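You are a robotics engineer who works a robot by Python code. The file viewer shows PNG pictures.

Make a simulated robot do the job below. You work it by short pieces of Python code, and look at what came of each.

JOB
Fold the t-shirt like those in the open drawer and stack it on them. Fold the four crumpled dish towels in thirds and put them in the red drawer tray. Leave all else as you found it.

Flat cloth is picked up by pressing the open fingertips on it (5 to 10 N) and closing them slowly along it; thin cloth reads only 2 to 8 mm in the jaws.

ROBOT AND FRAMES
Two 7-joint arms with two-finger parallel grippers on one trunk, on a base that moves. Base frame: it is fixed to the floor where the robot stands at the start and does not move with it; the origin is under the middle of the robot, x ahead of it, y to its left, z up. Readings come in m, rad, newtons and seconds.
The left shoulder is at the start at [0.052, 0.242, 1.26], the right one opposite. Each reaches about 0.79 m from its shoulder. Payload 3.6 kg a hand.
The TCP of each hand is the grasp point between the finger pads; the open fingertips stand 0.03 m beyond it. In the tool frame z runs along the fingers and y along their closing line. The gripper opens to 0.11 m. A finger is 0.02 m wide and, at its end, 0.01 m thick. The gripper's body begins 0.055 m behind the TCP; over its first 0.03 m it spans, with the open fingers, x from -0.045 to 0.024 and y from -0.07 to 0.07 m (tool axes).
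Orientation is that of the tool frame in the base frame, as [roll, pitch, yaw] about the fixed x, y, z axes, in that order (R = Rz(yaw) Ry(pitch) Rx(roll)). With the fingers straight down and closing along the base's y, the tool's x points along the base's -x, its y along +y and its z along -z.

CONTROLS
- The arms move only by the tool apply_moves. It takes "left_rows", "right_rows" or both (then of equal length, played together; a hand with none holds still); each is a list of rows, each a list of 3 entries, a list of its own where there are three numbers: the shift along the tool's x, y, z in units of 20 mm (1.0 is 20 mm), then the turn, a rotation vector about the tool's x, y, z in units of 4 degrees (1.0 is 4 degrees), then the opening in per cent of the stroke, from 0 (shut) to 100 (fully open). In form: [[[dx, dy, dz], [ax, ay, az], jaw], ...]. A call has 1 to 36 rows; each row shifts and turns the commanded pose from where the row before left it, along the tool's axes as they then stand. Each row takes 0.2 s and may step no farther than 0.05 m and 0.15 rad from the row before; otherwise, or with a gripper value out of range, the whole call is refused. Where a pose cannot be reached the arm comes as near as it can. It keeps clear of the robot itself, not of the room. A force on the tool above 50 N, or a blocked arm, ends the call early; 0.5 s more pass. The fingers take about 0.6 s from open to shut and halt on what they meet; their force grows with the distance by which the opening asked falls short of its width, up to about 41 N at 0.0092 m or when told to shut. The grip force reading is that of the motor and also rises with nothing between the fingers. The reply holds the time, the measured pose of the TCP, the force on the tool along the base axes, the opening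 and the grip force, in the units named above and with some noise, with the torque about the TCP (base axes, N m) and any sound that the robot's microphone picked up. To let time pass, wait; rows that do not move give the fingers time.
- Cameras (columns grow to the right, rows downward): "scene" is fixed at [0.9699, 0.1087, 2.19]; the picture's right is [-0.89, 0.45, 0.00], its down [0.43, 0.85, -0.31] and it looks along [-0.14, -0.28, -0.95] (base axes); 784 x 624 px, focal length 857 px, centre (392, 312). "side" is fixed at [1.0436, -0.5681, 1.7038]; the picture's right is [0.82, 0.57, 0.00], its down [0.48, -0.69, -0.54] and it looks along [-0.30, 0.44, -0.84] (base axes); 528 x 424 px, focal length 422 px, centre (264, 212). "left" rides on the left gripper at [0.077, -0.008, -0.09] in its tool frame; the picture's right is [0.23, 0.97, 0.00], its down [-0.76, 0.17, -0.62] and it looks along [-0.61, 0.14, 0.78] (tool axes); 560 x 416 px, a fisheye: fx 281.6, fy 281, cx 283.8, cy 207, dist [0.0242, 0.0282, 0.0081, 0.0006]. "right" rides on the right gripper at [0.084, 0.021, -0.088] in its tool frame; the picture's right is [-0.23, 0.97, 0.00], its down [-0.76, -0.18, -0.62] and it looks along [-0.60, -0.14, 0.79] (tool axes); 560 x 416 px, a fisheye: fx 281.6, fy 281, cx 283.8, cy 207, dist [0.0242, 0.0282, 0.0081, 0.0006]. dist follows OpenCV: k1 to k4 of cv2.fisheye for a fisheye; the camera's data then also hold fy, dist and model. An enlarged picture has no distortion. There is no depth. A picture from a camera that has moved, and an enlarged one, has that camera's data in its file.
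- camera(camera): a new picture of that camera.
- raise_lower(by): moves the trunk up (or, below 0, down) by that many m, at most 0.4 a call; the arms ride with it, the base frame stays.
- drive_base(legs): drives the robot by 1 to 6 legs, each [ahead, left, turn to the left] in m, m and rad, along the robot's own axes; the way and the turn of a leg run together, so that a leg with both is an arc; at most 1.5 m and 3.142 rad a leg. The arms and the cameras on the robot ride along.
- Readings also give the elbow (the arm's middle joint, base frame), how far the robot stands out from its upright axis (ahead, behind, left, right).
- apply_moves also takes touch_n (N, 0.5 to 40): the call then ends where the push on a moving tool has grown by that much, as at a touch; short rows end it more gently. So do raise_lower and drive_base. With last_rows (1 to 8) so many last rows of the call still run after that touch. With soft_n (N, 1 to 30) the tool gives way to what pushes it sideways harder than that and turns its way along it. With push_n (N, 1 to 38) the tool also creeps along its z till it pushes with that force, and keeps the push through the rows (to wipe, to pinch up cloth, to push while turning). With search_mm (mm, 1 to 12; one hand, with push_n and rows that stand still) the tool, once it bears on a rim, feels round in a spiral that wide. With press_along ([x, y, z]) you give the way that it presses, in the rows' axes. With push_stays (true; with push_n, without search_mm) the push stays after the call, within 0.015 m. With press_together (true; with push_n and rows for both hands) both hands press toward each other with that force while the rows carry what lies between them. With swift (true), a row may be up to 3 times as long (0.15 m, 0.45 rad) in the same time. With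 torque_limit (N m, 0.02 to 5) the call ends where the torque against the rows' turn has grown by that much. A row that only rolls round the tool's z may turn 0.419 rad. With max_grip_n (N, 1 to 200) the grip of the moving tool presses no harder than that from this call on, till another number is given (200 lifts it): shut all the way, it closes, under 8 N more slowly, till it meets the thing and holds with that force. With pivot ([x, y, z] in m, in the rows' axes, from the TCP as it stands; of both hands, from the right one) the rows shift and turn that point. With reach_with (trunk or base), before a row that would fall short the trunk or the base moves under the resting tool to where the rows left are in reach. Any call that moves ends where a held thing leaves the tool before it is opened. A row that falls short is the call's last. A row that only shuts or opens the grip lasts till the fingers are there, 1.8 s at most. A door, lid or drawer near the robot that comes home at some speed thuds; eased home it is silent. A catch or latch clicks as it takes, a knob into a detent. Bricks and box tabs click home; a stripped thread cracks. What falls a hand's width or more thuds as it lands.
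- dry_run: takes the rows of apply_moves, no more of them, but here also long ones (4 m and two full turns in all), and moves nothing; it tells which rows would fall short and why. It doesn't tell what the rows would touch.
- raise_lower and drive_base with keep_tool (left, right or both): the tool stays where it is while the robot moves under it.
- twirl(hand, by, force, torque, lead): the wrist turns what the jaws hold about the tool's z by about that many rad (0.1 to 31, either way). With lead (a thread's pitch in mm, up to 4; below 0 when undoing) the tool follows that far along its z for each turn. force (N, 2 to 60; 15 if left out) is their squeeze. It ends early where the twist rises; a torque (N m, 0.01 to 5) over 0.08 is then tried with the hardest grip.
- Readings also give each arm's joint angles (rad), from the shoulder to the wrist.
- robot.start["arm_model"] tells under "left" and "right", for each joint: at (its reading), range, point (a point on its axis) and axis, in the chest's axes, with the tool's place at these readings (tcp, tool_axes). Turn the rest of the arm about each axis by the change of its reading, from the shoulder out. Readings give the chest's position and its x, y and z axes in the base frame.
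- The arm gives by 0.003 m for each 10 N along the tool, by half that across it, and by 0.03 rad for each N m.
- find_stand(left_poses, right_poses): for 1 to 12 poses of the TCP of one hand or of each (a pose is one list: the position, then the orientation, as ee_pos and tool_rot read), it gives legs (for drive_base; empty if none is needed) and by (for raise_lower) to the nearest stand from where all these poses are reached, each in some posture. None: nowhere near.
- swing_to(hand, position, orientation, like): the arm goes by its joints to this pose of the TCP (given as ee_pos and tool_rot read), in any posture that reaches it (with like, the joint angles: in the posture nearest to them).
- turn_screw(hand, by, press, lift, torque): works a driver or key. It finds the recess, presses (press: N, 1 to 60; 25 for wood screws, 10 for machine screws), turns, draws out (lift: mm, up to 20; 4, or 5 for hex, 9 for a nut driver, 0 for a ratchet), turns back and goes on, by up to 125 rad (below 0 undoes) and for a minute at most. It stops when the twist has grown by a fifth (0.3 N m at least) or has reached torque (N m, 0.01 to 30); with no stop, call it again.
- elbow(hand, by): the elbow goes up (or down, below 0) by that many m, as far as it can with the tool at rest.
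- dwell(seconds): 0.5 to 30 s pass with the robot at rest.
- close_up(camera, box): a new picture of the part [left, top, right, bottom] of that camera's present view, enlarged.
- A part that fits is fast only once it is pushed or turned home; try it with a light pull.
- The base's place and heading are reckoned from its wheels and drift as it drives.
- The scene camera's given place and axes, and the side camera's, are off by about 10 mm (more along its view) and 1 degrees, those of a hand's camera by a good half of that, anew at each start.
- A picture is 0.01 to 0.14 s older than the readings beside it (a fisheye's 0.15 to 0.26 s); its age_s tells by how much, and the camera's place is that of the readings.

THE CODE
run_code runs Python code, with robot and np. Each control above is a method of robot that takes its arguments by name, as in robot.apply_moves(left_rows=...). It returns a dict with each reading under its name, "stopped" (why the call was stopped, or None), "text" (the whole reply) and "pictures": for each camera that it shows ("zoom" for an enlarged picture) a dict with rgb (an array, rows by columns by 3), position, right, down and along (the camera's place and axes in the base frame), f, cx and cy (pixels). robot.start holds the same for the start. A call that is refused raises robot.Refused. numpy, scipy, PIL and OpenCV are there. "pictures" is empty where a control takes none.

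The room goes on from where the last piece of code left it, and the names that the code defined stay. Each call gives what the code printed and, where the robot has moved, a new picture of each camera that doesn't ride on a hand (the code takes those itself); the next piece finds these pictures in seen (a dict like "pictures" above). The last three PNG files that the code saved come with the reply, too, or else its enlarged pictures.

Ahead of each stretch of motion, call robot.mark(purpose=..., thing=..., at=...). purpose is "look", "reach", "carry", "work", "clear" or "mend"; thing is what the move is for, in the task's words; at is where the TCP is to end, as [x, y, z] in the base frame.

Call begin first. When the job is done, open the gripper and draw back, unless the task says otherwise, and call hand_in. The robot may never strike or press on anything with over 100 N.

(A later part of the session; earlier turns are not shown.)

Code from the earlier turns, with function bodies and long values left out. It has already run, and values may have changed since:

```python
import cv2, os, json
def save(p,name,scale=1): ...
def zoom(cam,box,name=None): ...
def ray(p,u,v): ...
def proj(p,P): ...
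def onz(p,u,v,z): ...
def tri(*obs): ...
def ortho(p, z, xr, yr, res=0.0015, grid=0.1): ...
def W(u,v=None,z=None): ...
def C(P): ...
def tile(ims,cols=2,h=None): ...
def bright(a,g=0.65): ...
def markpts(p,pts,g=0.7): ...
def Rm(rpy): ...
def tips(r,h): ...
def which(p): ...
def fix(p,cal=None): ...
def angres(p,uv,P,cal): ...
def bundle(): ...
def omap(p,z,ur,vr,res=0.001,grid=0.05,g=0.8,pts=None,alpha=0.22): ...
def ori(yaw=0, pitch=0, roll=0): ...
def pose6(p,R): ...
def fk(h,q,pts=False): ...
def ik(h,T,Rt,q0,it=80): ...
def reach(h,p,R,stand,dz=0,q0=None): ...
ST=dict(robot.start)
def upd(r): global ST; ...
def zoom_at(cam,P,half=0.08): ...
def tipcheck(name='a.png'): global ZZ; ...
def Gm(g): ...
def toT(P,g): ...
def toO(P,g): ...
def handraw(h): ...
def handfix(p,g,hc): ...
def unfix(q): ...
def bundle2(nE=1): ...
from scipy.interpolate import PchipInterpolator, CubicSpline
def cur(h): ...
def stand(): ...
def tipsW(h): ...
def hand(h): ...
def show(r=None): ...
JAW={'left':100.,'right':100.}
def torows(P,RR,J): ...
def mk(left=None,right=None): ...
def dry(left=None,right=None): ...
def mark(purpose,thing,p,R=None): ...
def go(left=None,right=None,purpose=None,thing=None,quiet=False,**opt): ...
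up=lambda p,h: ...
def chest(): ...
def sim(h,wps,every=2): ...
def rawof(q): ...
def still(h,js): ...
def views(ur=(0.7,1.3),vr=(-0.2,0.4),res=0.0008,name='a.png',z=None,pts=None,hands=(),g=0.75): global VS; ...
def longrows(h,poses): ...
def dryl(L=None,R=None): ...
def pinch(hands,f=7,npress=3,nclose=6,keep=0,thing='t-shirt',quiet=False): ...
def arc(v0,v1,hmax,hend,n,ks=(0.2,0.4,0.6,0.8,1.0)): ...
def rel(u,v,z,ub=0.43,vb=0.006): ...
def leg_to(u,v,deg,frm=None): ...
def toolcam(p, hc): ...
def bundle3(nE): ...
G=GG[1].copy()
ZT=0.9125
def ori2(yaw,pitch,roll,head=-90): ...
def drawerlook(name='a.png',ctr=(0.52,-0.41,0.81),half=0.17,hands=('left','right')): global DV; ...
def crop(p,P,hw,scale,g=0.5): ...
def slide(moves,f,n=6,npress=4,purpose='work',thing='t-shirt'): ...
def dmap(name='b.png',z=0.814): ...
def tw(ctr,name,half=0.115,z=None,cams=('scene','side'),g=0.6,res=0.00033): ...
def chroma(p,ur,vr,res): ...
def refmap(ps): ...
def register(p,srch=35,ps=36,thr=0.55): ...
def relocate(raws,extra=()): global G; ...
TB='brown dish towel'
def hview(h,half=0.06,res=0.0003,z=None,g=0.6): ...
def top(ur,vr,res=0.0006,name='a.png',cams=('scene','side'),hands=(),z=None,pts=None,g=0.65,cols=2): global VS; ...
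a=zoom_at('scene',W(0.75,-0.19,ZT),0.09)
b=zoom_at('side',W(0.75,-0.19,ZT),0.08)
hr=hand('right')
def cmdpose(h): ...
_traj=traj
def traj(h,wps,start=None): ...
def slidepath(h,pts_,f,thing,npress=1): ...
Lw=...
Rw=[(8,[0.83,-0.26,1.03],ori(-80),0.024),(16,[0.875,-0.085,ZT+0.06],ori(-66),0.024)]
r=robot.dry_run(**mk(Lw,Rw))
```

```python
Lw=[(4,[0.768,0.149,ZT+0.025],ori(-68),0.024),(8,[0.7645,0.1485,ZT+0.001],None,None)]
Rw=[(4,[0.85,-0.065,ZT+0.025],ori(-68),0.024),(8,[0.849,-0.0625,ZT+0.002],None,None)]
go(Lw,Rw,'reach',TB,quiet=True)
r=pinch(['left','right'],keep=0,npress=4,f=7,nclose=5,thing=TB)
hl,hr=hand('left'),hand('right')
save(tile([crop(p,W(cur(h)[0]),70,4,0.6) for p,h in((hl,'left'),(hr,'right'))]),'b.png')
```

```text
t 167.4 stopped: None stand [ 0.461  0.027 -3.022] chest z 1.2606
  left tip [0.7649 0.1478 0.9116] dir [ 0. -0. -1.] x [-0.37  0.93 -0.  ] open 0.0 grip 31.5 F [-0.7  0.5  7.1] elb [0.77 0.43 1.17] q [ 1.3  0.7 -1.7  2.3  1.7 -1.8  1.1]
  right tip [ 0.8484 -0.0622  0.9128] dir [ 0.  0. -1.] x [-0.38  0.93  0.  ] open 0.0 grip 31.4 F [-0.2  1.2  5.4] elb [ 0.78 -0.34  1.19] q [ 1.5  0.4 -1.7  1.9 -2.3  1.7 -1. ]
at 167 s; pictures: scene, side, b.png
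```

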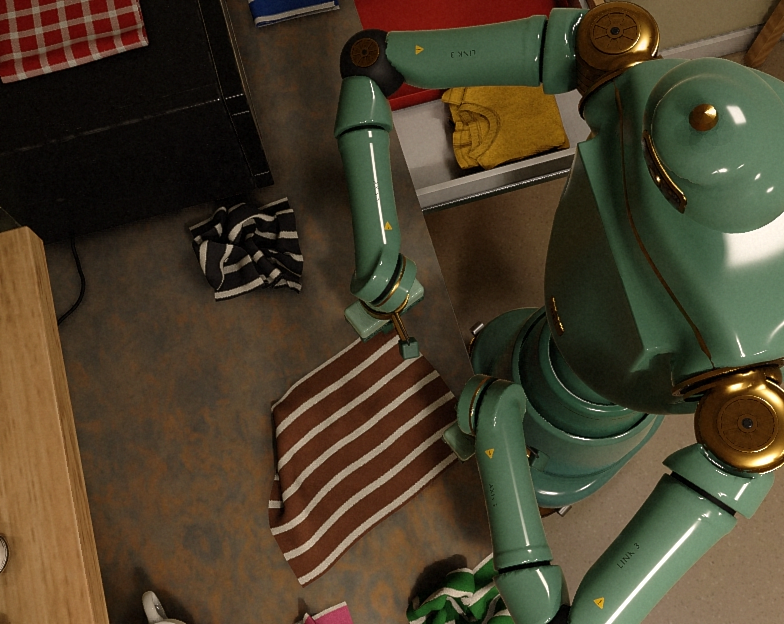

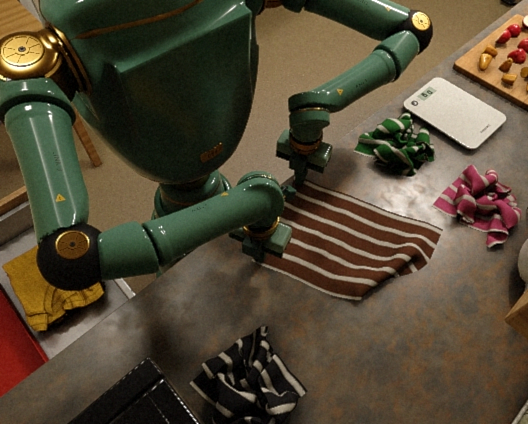

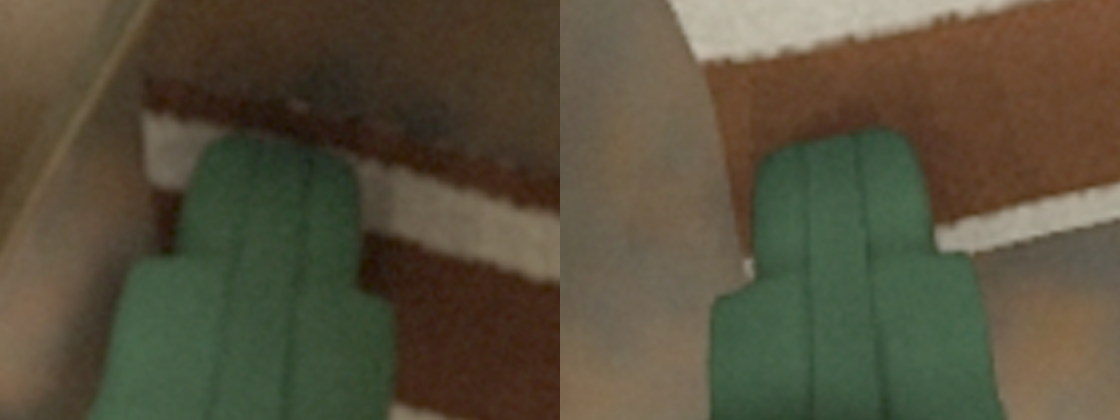

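```python
n=np.array([0.928,0.372,0])
pL=np.array([0.7645,0.147,ZT])+n*0.014; pR=np.array([0.849,-0.0615,ZT])+n*0.017
Lw=[(2,[0.767,0.148,ZT+0.008],None,0.0),(5,up(pL,0.008),None,0.036),(7,up(pL,0.0),None,0.036)]
Rw=[(2,[0.852,-0.061,ZT+0.009],None,0.0),(5,up(pR,0.009),None,0.036),(7,up(pR,0.001),None,0.036)]
go(Lw,Rw,'mend',TB)
ims=[hview(h,0.05)[0] for h in('left','right')]
r=pinch(['left','right'],keep=0,npress=4,f=8,nclose=7,thing=TB)
hl,hr=hand('left'),hand('right')
save(tile(ims+[crop(p,W(cur(h)[0]),70,3,0.6) for p,h in((hl,'left'),(hr,'right'))]),'b.png')
```

```text
t 169.3 stopped: None stand [ 0.461  0.027 -3.022] chest z 1.2606
  left tip [0.7769 0.1529 0.9128] dir [ 0. -0. -1.] x [-0.37  0.93 -0.  ] open 0.0356 grip 0.1 F [-0.4 -0.1  0.7] elb [0.77 0.44 1.17] q [ 1.3  0.7 -1.7  2.3  1.7 -1.8  1. ]
  right tip [ 0.8649 -0.0552  0.9131] dir [ 0.  0. -1.] x [-0.38  0.93  0.  ] open 0.0356 grip 0.1 F [ 0.5 -0.1  2.6] elb [ 0.78 -0.33  1.19] q [ 1.5  0.4 -1.7  1.8 -2.3  1.6 -1.1]
t 177.0 stopped: None stand [ 0.461  0.027 -3.022] chest z 1.2607
  left tip [0.7773 0.1515 0.9124] dir [ 0.   -0.01 -1.  ] x [-0.38  0.93 -0.01] open 0.0016 grip 41.2 F [ 1.  -2.6  8.2] elb [0.77 0.44 1.17] q [ 1.3  0.7 -1.7  2.3  1.7 -1.8  1. ]
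  right tip [ 0.8641 -0.0543  0.9129] dir [ 0.  0. -1.] x [-0.38  0.93  0.  ] open 0.0056 grip 5.7 F [-2.3  0.9  8.1] elb [ 0.78 -0.33  1.19] q [ 1.5  0.4 -1.7  1.8 -2.3  1.6 -1.1]
at 177 s; pictures: scene, side, b.png
```

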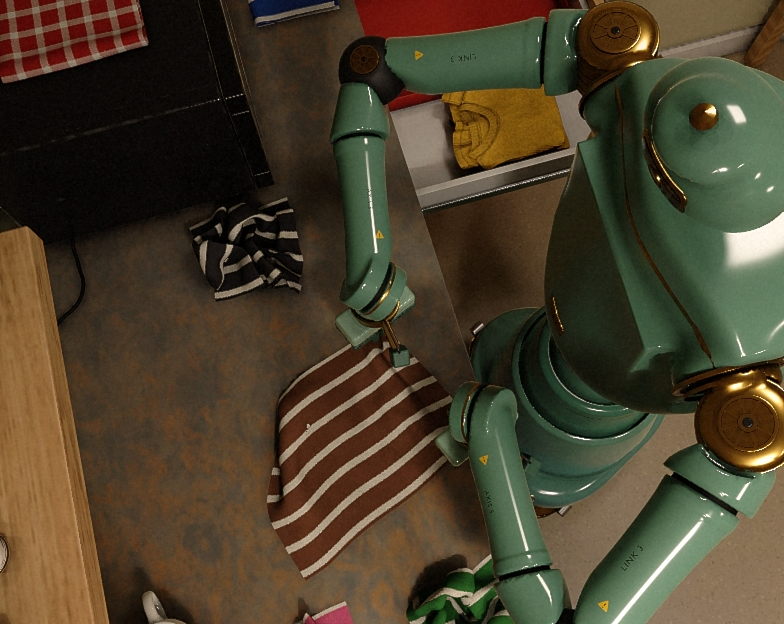

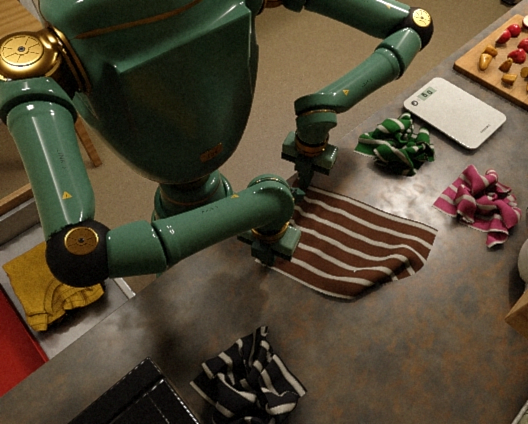

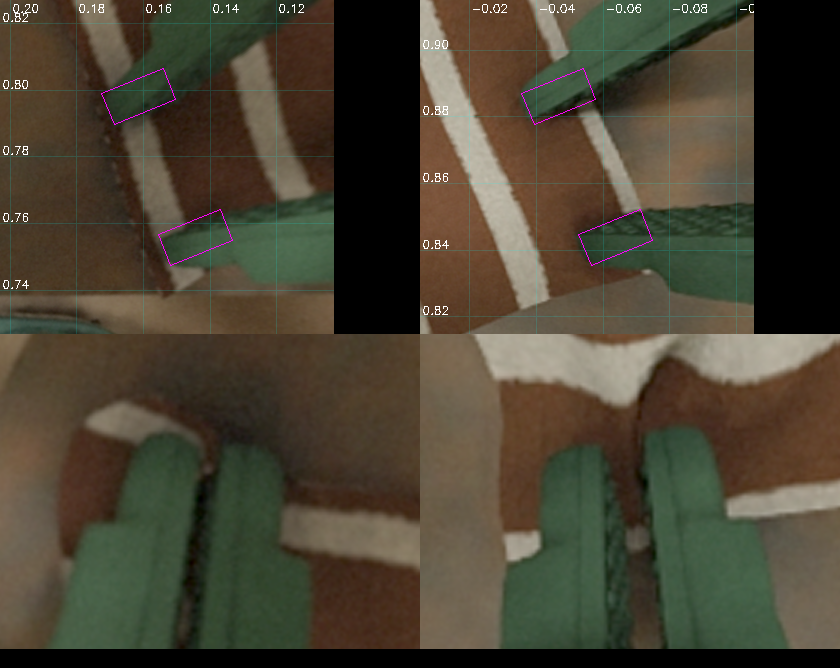

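```python
VC=0.04; hw=0.1125
Lw=[(6,[0.83,0.158,ZT+0.14],ori(-75,8),0),(14,[0.96,VC+hw,ZT+0.32],ori(-88,22),0),(20,[1.035,VC+hw,ZT+0.385],ori(-90,30),0)]
Rw=[(6,[0.888,-0.058,ZT+0.14],ori(-75,8),0),(14,[0.968,VC-hw,ZT+0.32],ori(-88,22),0),(20,[1.035,VC-hw,ZT+0.385],ori(-90,30),0)]
r=robot.dry_run(**mk(Lw,Rw));print(r['text'][:200])
def hanglook(P,name='a.png'):
    global HV
    HV=[hand('left'),hand('right'),zoom_at('side',W(P),0.3),zoom_at('scene',W(P),0.3)]
    save(tile([cv2.resize(bright(p,0.6),(616,470)) for p in HV]),name)
if 'every row' in r['text']:
    go(Lw,Rw,'work',TB)
    hanglook([1.03,VC,ZT+0.15])
```

```text
every row is in reach
t 178.0 stopped: stopped in row 3 (right hand): the held thing left the tool; the commanded pose is now the measured one stand [ 0.462  0.027 -3.022] chest z 1.2604
  left tip [0.7876 0.155  0.9464] dir [ 0.04  0.   -1.  ] x [-0.35  0.94 -0.01] open 0.0016 grip 40.7 F [-0.2  0.1  0.6] elb [0.78 0.44 1.2 ] q [ 1.4  0.8 -1.7  2.3  1.8 -1.8  1. ]
  right tip [ 0.8695 -0.0557  0.9463] dir [ 0.04  0.   -1.  ] x [-0.35  0.94 -0.01] open 0.0 grip 31.7 F [0.1 0.4 0.2] elb [ 0.78 -0.33  1.22] q [ 1.5  0.4 -1.7  1.9 -2.3  1.7 -1. ]
  !! stopped in row 3 (right hand): the held thing left the tool; the commanded pose is now the measured one
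at 178 s; pictures: scene, side, a.png
```

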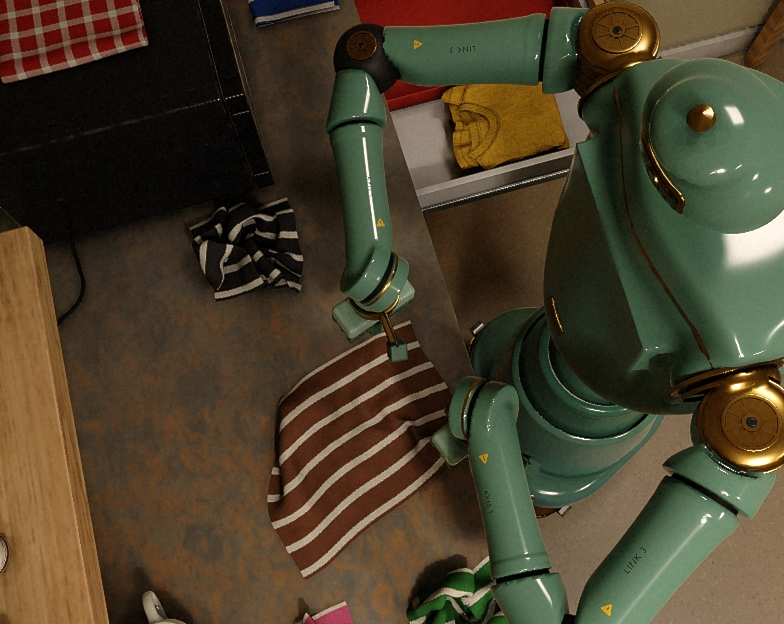

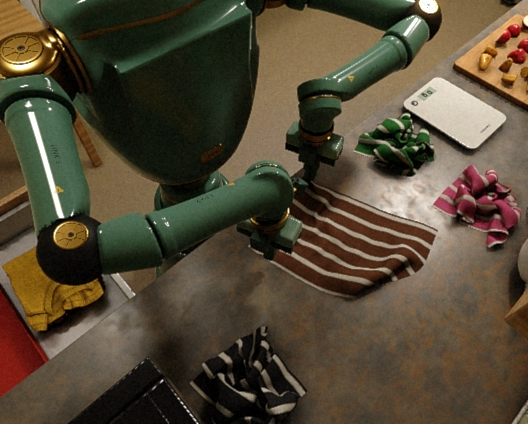

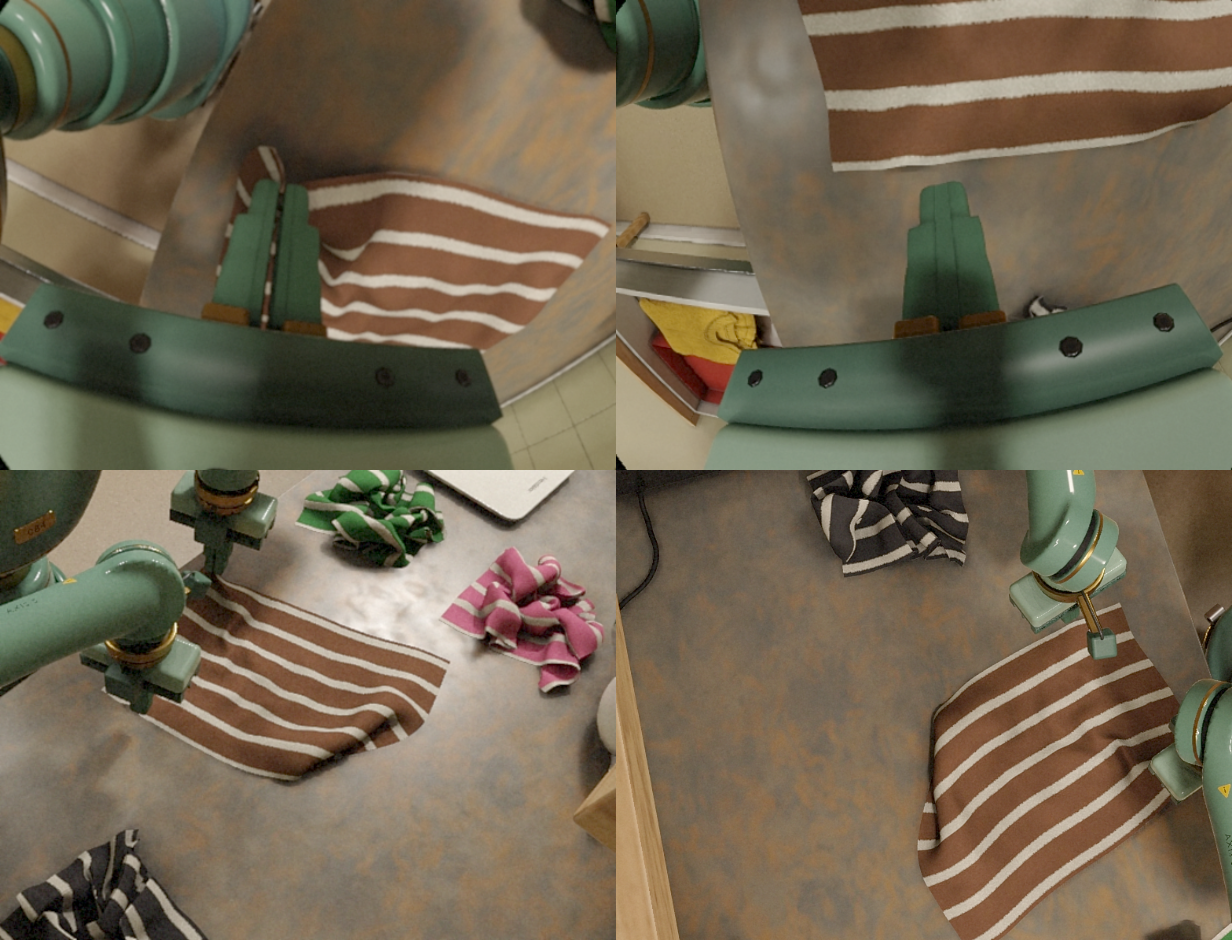

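```python
print(r['text'] if 0 else '')
def pick(p,uv,z=None): return C(onz(p,uv[0],uv[1],z or ZT+0.001))
p=HV[1]; k=560/616.,416/470.
c0=pick(p,((833-616)*k[0],171*k[1])); c1=pick(p,((935-616)*k[0],165*k[1])); c2=pick(p,((826-616)*k[0],100*k[1])); print(c0,c1,c2)
n=(c1-c0)/np.linalg.norm(c1-c0); print(n,np.degrees(np.arctan2(n[1],n[0])))
t=np.array([-n[1],n[0],0]); pR=c0+n*(0.001+0.01+0.02)+t*0.012; print(pR)
yw=-90+np.degrees(np.arctan2(n[1],n[0]))
go(None,[(4,up(pR,0.014),ori(yw),0.04),(7,up(pR,0.001),None,0.04)],'mend',TB,quiet=True)
im=hview('right',0.05)[0]
mark('mend',TB,pR)
rows=still('right',[JAW['right']]*3)+[[[0,0.03*(-1)**i,0],[0,0,0],float(j)] for i,j in enumerate(np.linspace(JAW['right'],0,7)[1:])]+still('right',[0])
r=upd(robot.apply_moves(right_rows=rows,push_n=9)); JAW['right']=0.; show(r)
save(tile([im,crop(hand('right'),W(cur('right')[0]),70,3,0.6)]),'b.png')
```

```text
[ 0.8101 -0.0601  0.9135] [ 0.8665 -0.052   0.9135] [ 0.8074 -0.0205  0.9135]
[0.99   0.1412 0.    ] 8.118962916263008
[ 0.8391 -0.0438  0.9135]
t 187.1 stopped: None stand [ 0.461  0.027 -3.022] chest z 1.2606
  left tip [0.7867 0.1554 0.9457] dir [ 0.04  0.   -1.  ] x [-0.35  0.94 -0.01] open 0.0016 grip 41.2 F [-0.3 -0.1  0.6] elb [0.77 0.44 1.2 ] q [ 1.4  0.8 -1.7  2.3  1.8 -1.8  1. ]
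  right tip [ 0.8377 -0.0436  0.9127] dir [ 0.    0.01 -1.  ] x [-0.14  0.99  0.  ] open 0.0024 grip 38.9 F [-0.9  1.4  7.8] elb [ 0.78 -0.32  1.19] q [ 1.4  0.4 -1.7  1.9 -2.4  1.7 -0.7]
at 187 s; pictures: scene, side, b.png
```

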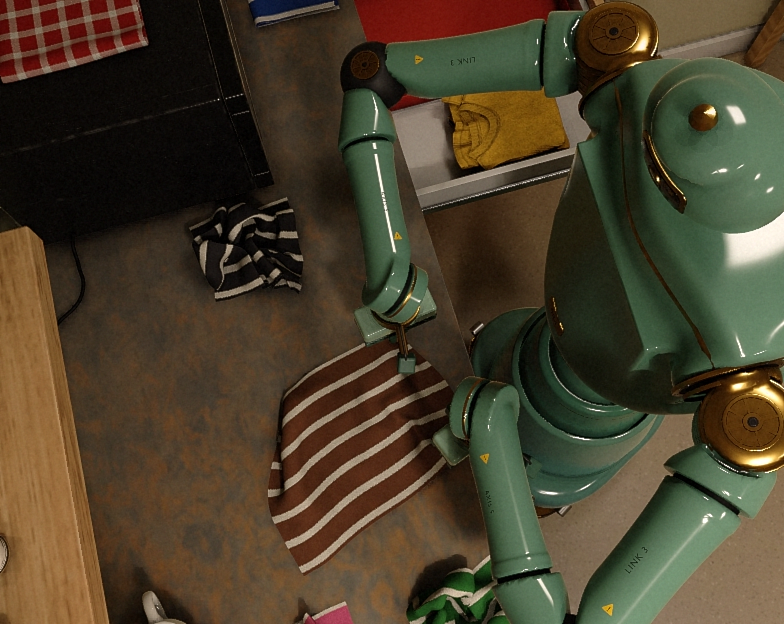

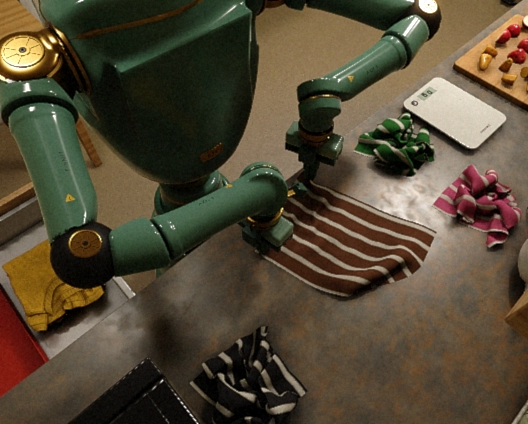

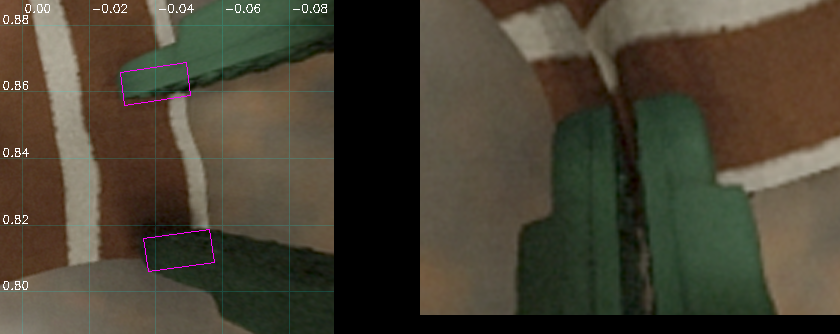

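```python
VC=0.04; hw=0.112
Lw=[(6,[0.84,0.16,ZT+0.14],ori(-78,8),0),(14,[0.96,VC+hw,ZT+0.32],ori(-88,22),0),(20,[1.035,VC+hw,ZT+0.385],ori(-90,30),0)]
Rw=[(6,[0.87,-0.056,ZT+0.14],ori(-82,8),0),(14,[0.965,VC-hw,ZT+0.32],ori(-88,22),0),(20,[1.035,VC-hw,ZT+0.385],ori(-90,30),0)]
go(Lw,Rw,'work',TB)
hanglook([1.03,VC,ZT+0.15])
```

```text
t 192.3 stopped: None stand [ 0.461  0.027 -3.022] chest z 1.2613
  left tip [1.0354 0.151  1.2978] dir [ 0.5   0.   -0.87] x [0. 1. 0.] open 0.0016 grip 40.9 F [-0.6 -0.4  0.4] elb [0.8  0.38 1.36] q [ 2.   0.5 -1.3  1.5  2.2 -2.2  0.2]
  right tip [ 1.0356 -0.0698  1.2961] dir [ 0.5  -0.   -0.87] x [-0.    1.   -0.01] open 0.0024 grip 38.4 F [-0.1  0.5  0. ] elb [ 0.76 -0.3   1.4 ] q [ 2.1  0.3 -1.5  1.3 -2.2  1.9 -1.2]
at 193 s; pictures: scene, side, a.png
```

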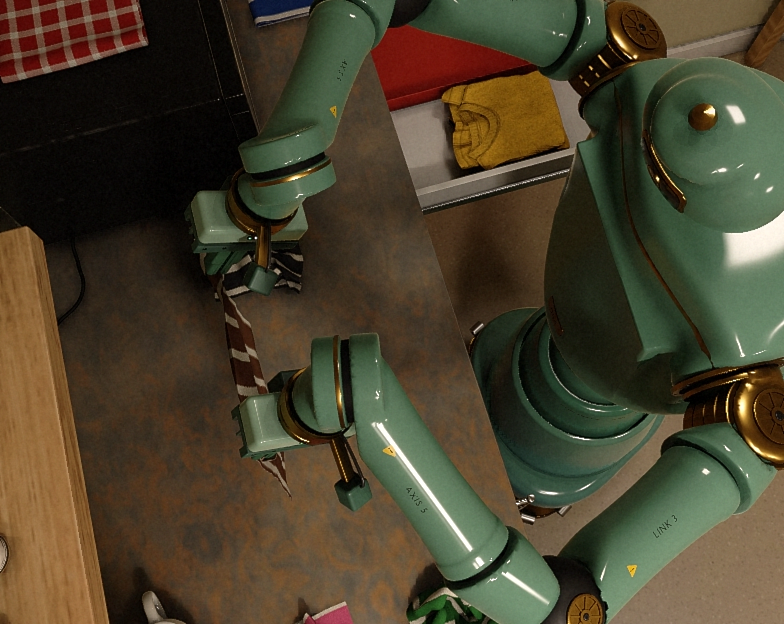

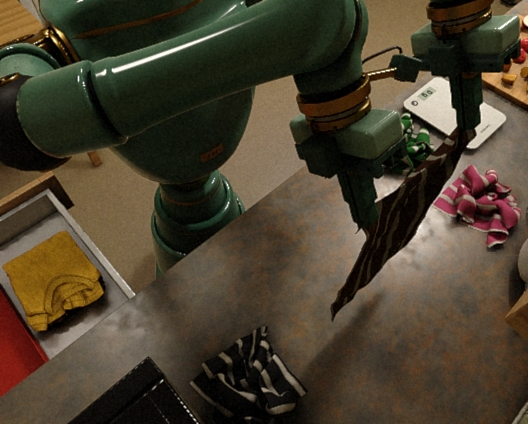

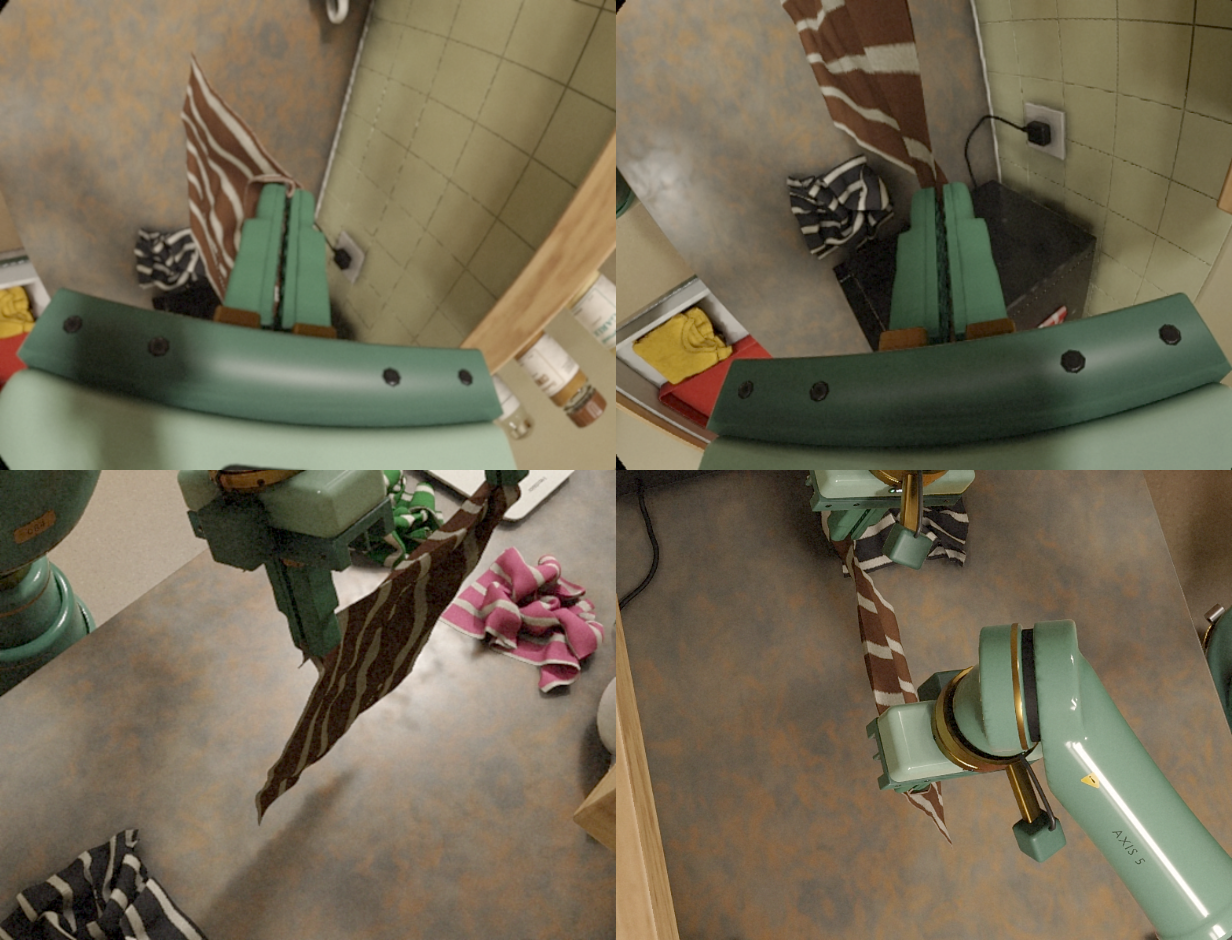

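```python
def hv(i,x,y):
    p=HV[i];H,Wd=p['rgb'].shape[:2]; return (p,(x-616*(i%2))*Wd/616.,(y-470*(i//2))*H/470.)
P,e=tri(hv(0,192,52),hv(3,951,843)); print(C(P),e)
for z in(0.93,0.95,0.97): print(C(onz(*hv(2,259,825),z)))
```

```text
[1.0416 0.1725 1.0205] [0.0005, 0.0005]
[ 1.0476 -0.0544  0.93  ]
[ 1.0499 -0.0613  0.95  ]
[ 1.0522 -0.0683  0.97  ]
at 193 s; pictures: none, as the robot has not moved
```

```python
def lay(path,VC,hw,pit):
    return [[(t,[u,VC+s*hw,ZT+h],ori(-90,p),0) for (t,u,h),p in zip(path,pit)] for s in(1,-1)]
Lw,Rw=lay([(4,1.037,0.30),(6,1.017,0.27),(9,0.955,0.22),(12,0.875,0.145),(15,0.805,0.075),(18,0.775,0.035)],VC,hw,[27,25,20,14,8,4])
r=robot.dry_run(**mk(Lw,Rw));print(r['text'][:200])
if 'every row' in r['text']:
    go(Lw,Rw,'work',TB)
    top((0.72,1.1),(-0.15,0.23),0.0006)
```

```text
every row is in reach
t 198.0 stopped: None stand [ 0.461  0.027 -3.022] chest z 1.2601
  left tip [0.7756 0.151  0.9466] dir [ 0.07 -0.01 -1.  ] x [ 0.  1. -0.] open 0.0016 grip 41.0 F [-0.1 -0.3  0.6] elb [0.77 0.44 1.18] q [ 1.4  0.7 -1.6  2.4  1.7 -1.9  0.7]
  right tip [ 0.7763 -0.0707  0.9467] dir [ 0.07  0.   -1.  ] x [0. 1. 0.] open 0.0024 grip 38.5 F [-0.   0.9  0. ] elb [ 0.77 -0.36  1.2 ] q [ 1.5  0.5 -1.7  2.2 -2.5  1.8 -0.4]
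at 198 s; pictures: scene, side, a.png
```

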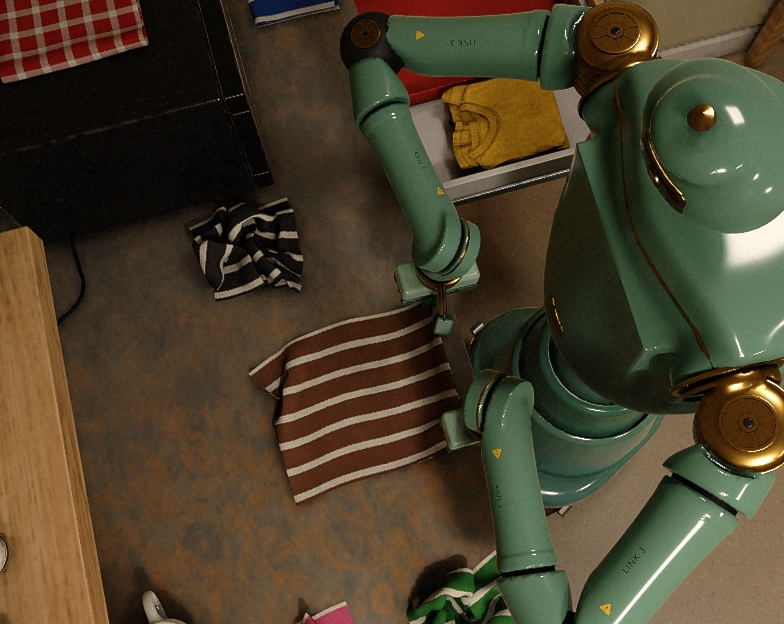

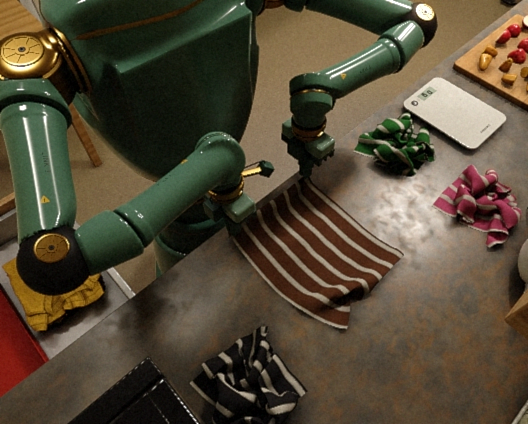

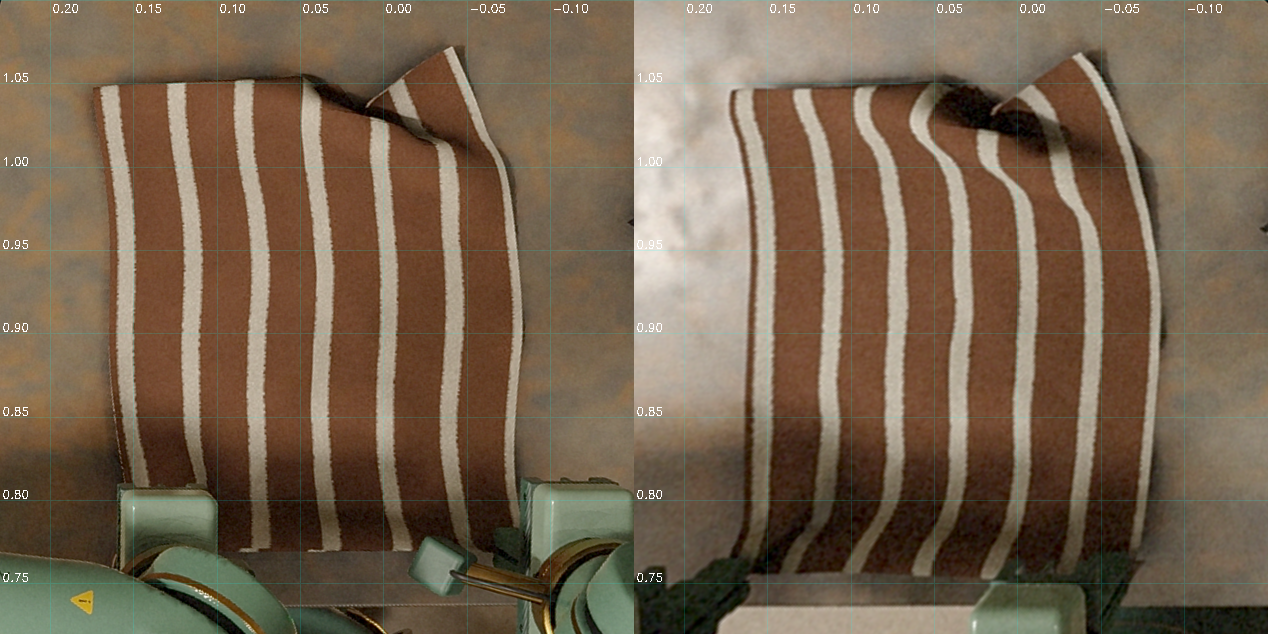

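```python
Lw,Rw=lay([(3,0.795,0.052),(6,0.84,0.052),(9,0.881,0.016)],VC,hw,[-4,-14,-25])
go(Lw,Rw,'work',TB,quiet=True)
def rel_(h,du,h0,pit0,pit1,n=7):
    p,R=cur(h); return [(2,[p[0]+0.12*du,p[1],ZT+h0],None,0.026),(n,[p[0]+du,p[1],ZT+h0-0.004],ori(-90,pit1),0.032),(n+3,[p[0]+du*1.2,p[1],ZT+0.05],ori(-90,pit1+6),0.04)]
go(rel_('left',0.07,0.014,-25,-10),rel_('right',0.07,0.014,-25,-10),'clear',TB)
top((0.78,1.12),(-0.13,0.21),0.0006,hands=('left','right'))
```

```text
t 203.0 stopped: None stand [ 0.461  0.027 -3.022] chest z 1.26
  left tip [0.9657 0.152  0.9628] dir [-0.07  0.   -1.  ] x [-0.  1.  0.] open 0.04 grip 0.1 F [-0.2  0.2  0.4] elb [0.81 0.38 1.2 ] q [ 1.4  0.5 -1.5  1.5  2.1 -1.9  0.1]
  right tip [ 0.9649 -0.0713  0.9622] dir [-0.07 -0.   -1.  ] x [ 0.  1. -0.] open 0.0404 grip 0.0 F [0.  0.4 0.1] elb [ 0.8  -0.29  1.23] q [ 1.6  0.3 -1.7  1.3 -2.1  1.8 -1.1]
at 203 s; pictures: scene, side, a.png
```

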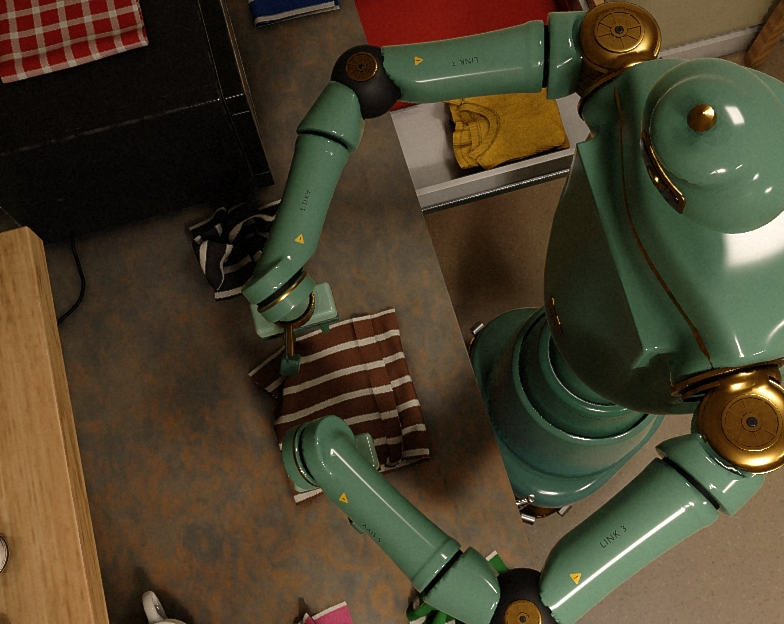

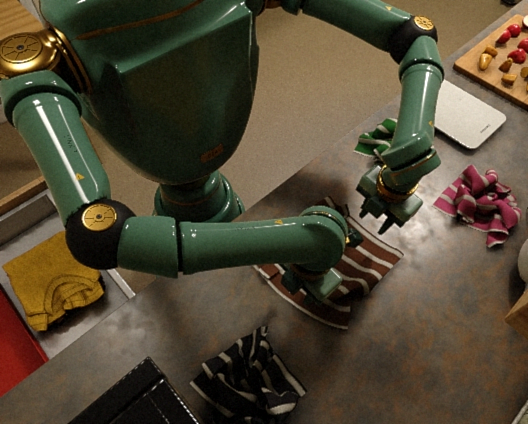

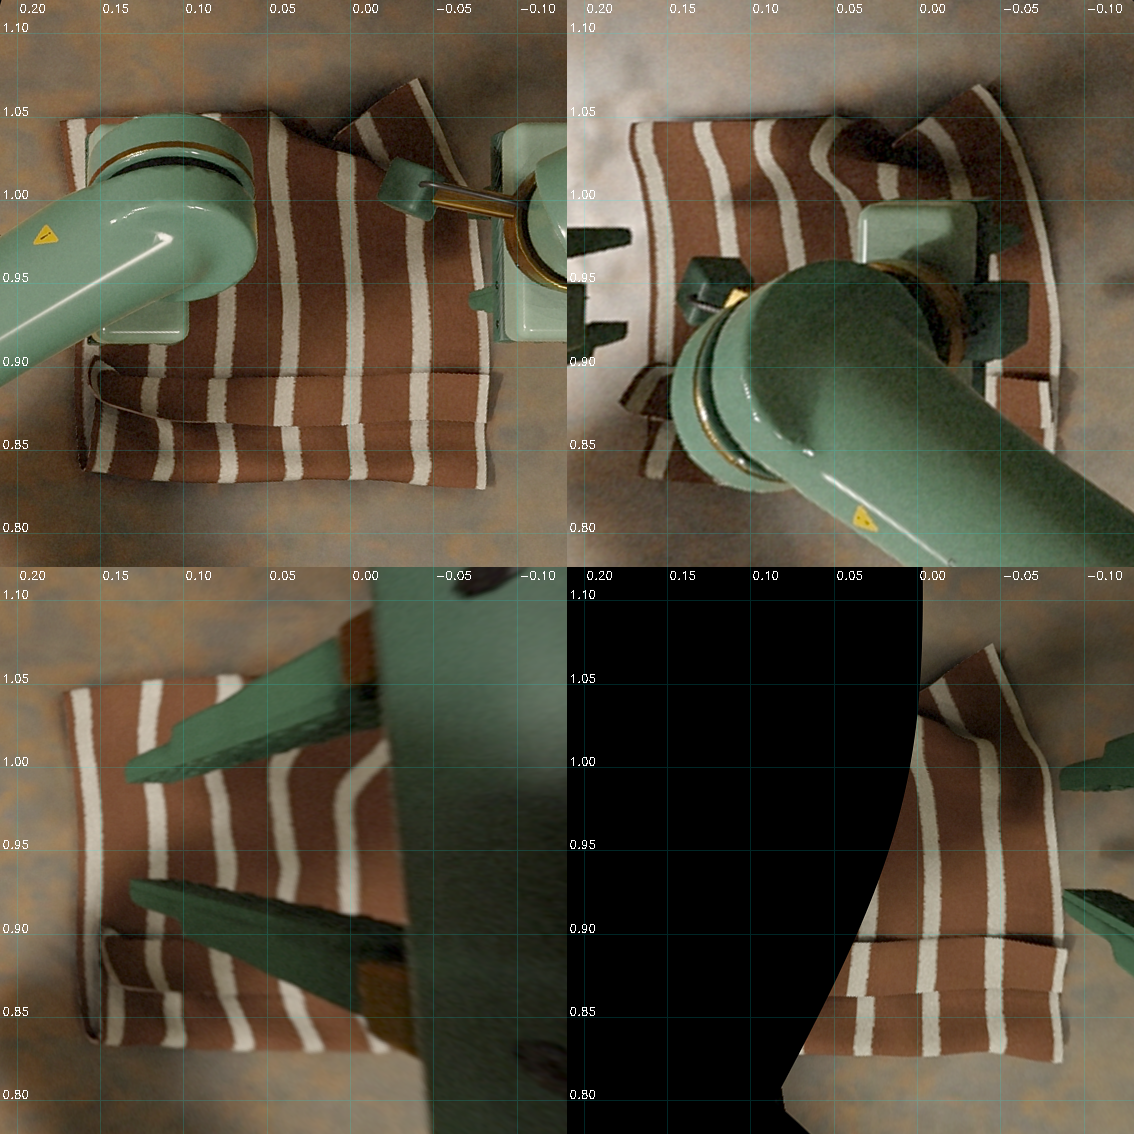

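```python
ZH={'left':0.9110,'right':0.9120}   # counter height as each hand reads it
def flick(h,v,u0,u1,hh,n0=7):
    z=ZH[h]; sg=np.sign(u1-u0)
    return [(n0-2,[u0+sg*0.004,v,z+0.03],ori(-90),0.004),(n0+1,[u0,v,z+hh],None,0.004),(n0+2,[u0+sg*0.002,v,z+hh],None,0.004),(n0+7,[u1,v,z+hh+0.001],None,0.004),(n0+10,[u1+sg*0.025,v,z+0.05],None,0.02)]
go(flick('left',0.125,0.85,0.922,0.004),flick('right',-0.04,0.85,0.922,0.004),'work',TB)
top((0.78,1.12),(-0.13,0.21),0.0006,hands=('left','right'))
```

```text
t 207.0 stopped: None stand [ 0.461  0.027 -3.022] chest z 1.2596
  left tip [0.9461 0.125  0.9604] dir [-0.  0. -1.] x [0. 1. 0.] open 0.02 grip 0.0 F [-0.5 -0.   0.3] elb [0.81 0.38 1.2 ] q [ 1.4  0.5 -1.5  1.7  2.  -1.9  0.2]
  right tip [ 0.9467 -0.0406  0.9615] dir [ 0.  0. -1.] x [-0.  1. -0.] open 0.02 grip 0.0 F [0.  0.3 0.1] elb [ 0.8  -0.29  1.23] q [ 1.6  0.3 -1.7  1.5 -2.2  1.7 -0.9]
at 208 s; pictures: scene, side, a.png
```

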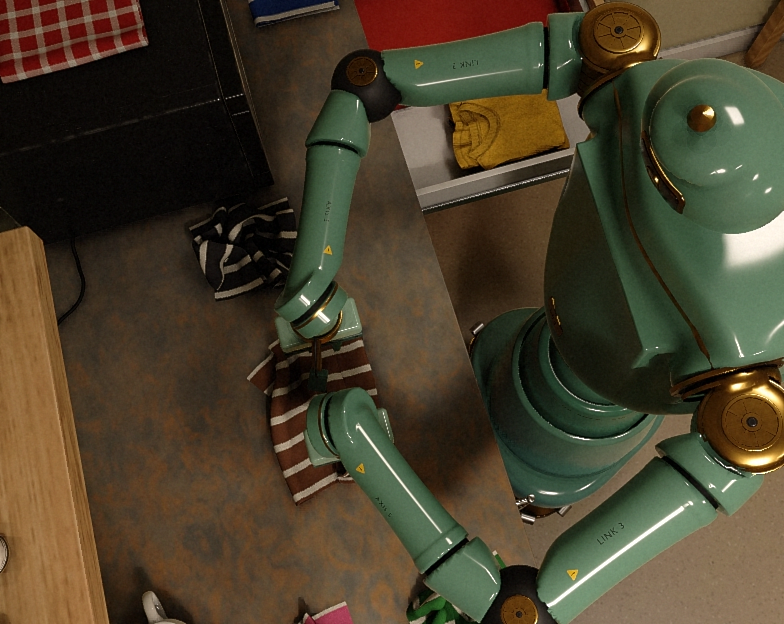

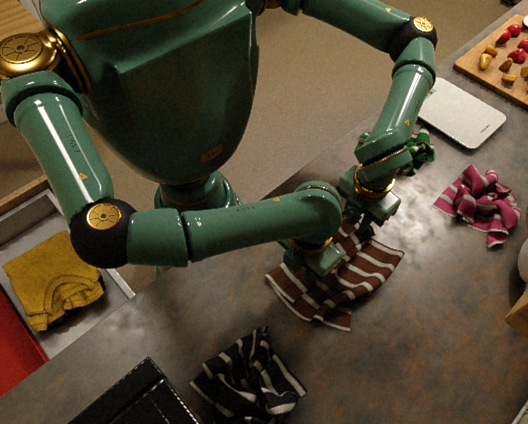

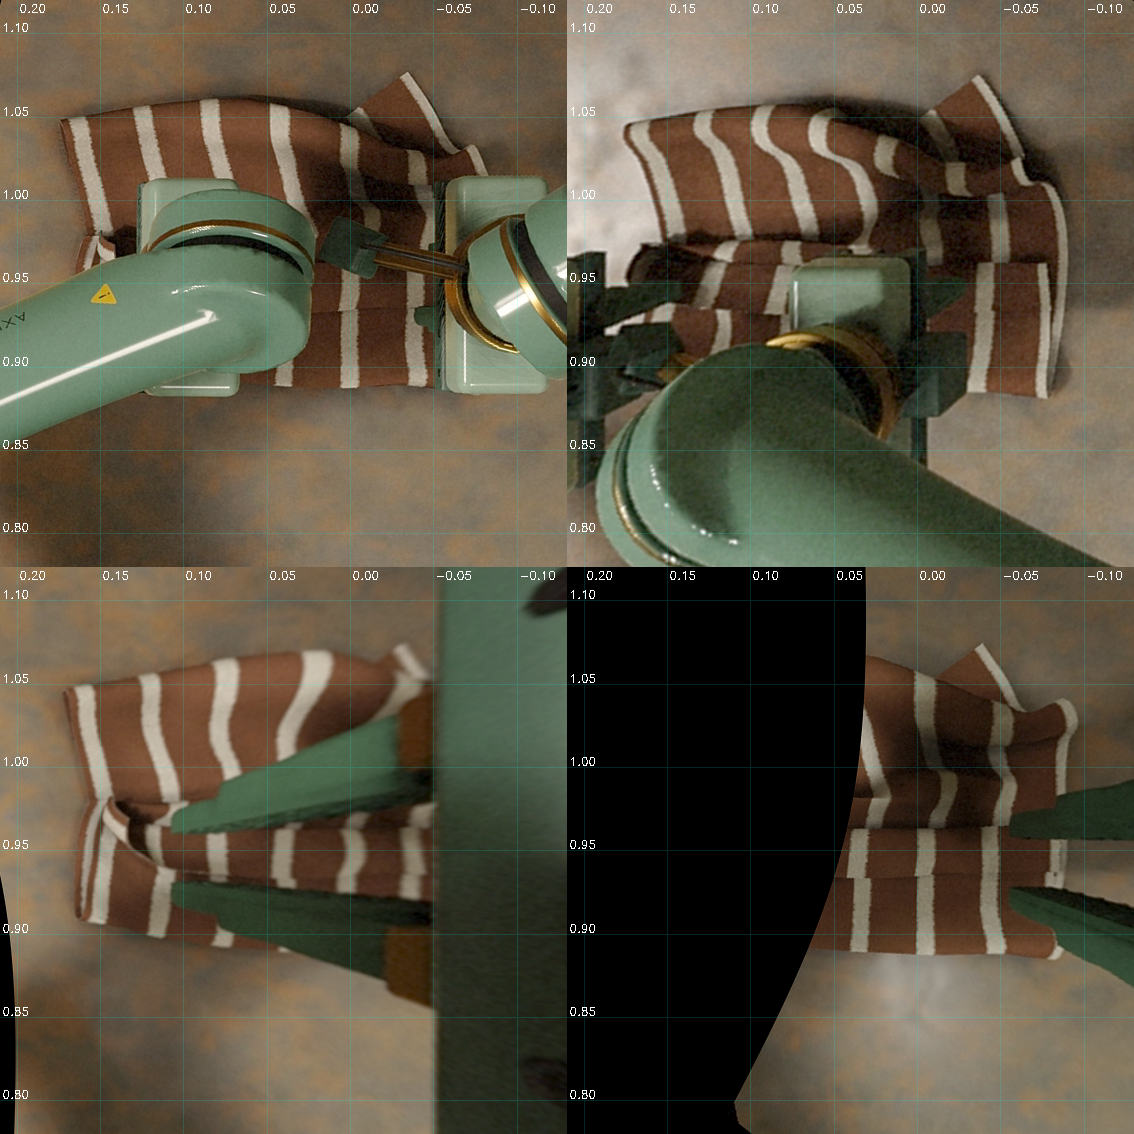

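```python
def pushrows(kwps,f,purpose,thing,npress=4):
    kw={}
    for h,wps in kwps.items():
        P,RR,J=_traj(h,wps,cur(h)); rows=torows(P,RR,J)
        kw[h+'_rows']=still(h,[JAW[h]]*npress)+rows; mark(purpose,thing,P[-1],RR[-1])
    r=upd(robot.apply_moves(**kw,push_n=f))
    for h in kwps: JAW[h]=kw[h+'_rows'][-1][2]
    show(r); return r
go([(3,[0.934,0.125,ZT+0.025],ori(-90,5),0.012),(6,[0.934,0.125,ZH['left']+0.004],None,0.012)],[(3,[0.932,-0.045,ZT+0.025],ori(-90,5),0.012),(6,[0.932,-0.045,ZH['right']+0.004],None,0.012)],'mend',TB)
kw={}
for h,du in(('left',-0.10),('right',-0.09)):
    p,R=cur(h); q=p+[du,0,0]
    kw[h]=[(8,q,None,0.012),(9,q+[0.003,0,0],None,0.012),(17,q+[0.03,0,0],ori(-90,2.5),0.072)]
pushrows(kw,6,'mend',TB)
top((0.76,1.1),(-0.13,0.21),0.0006,hands=('left','right'))
```

```text
t 209.4 stopped: None stand [ 0.461  0.027 -3.022] chest z 1.2597
  left tip [0.9346 0.1251 0.9156] dir [ 0.09  0.   -1.  ] x [0. 1. 0.] open 0.012 grip 0.0 F [-0.3 -0.2  0.7] elb [0.8  0.39 1.17] q [ 1.3  0.6 -1.5  1.7  1.7 -1.8  0.2]
  right tip [ 0.9318 -0.0452  0.916 ] dir [ 0.09  0.   -1.  ] x [0. 1. 0.] open 0.012 grip 0.0 F [0.1 0.1 0.2] elb [ 0.79 -0.3   1.2 ] q [ 1.5  0.3 -1.7  1.6 -2.3  1.6 -0.8]
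t 214.2 stopped: None stand [ 0.461  0.027 -3.022] chest z 1.2597
  left tip [0.8632 0.1249 0.9135] dir [ 0.03 -0.   -1.  ] x [-0.  1. -0.] open 0.072 grip 0.1 F [-1.2 -0.4  3.4] elb [0.79 0.41 1.17] q [ 1.3  0.6 -1.6  2.   1.8 -1.8  0.4]
  right tip [ 0.8712 -0.0448  0.9149] dir [ 0.04 -0.   -1.  ] x [0. 1. 0.] open 0.072 grip 0.2 F [-2.   0.2  5.8] elb [ 0.79 -0.32  1.2 ] q [ 1.5  0.4 -1.7  1.8 -2.3  1.6 -0.6]
at 214 s; pictures: scene, side, a.png
```

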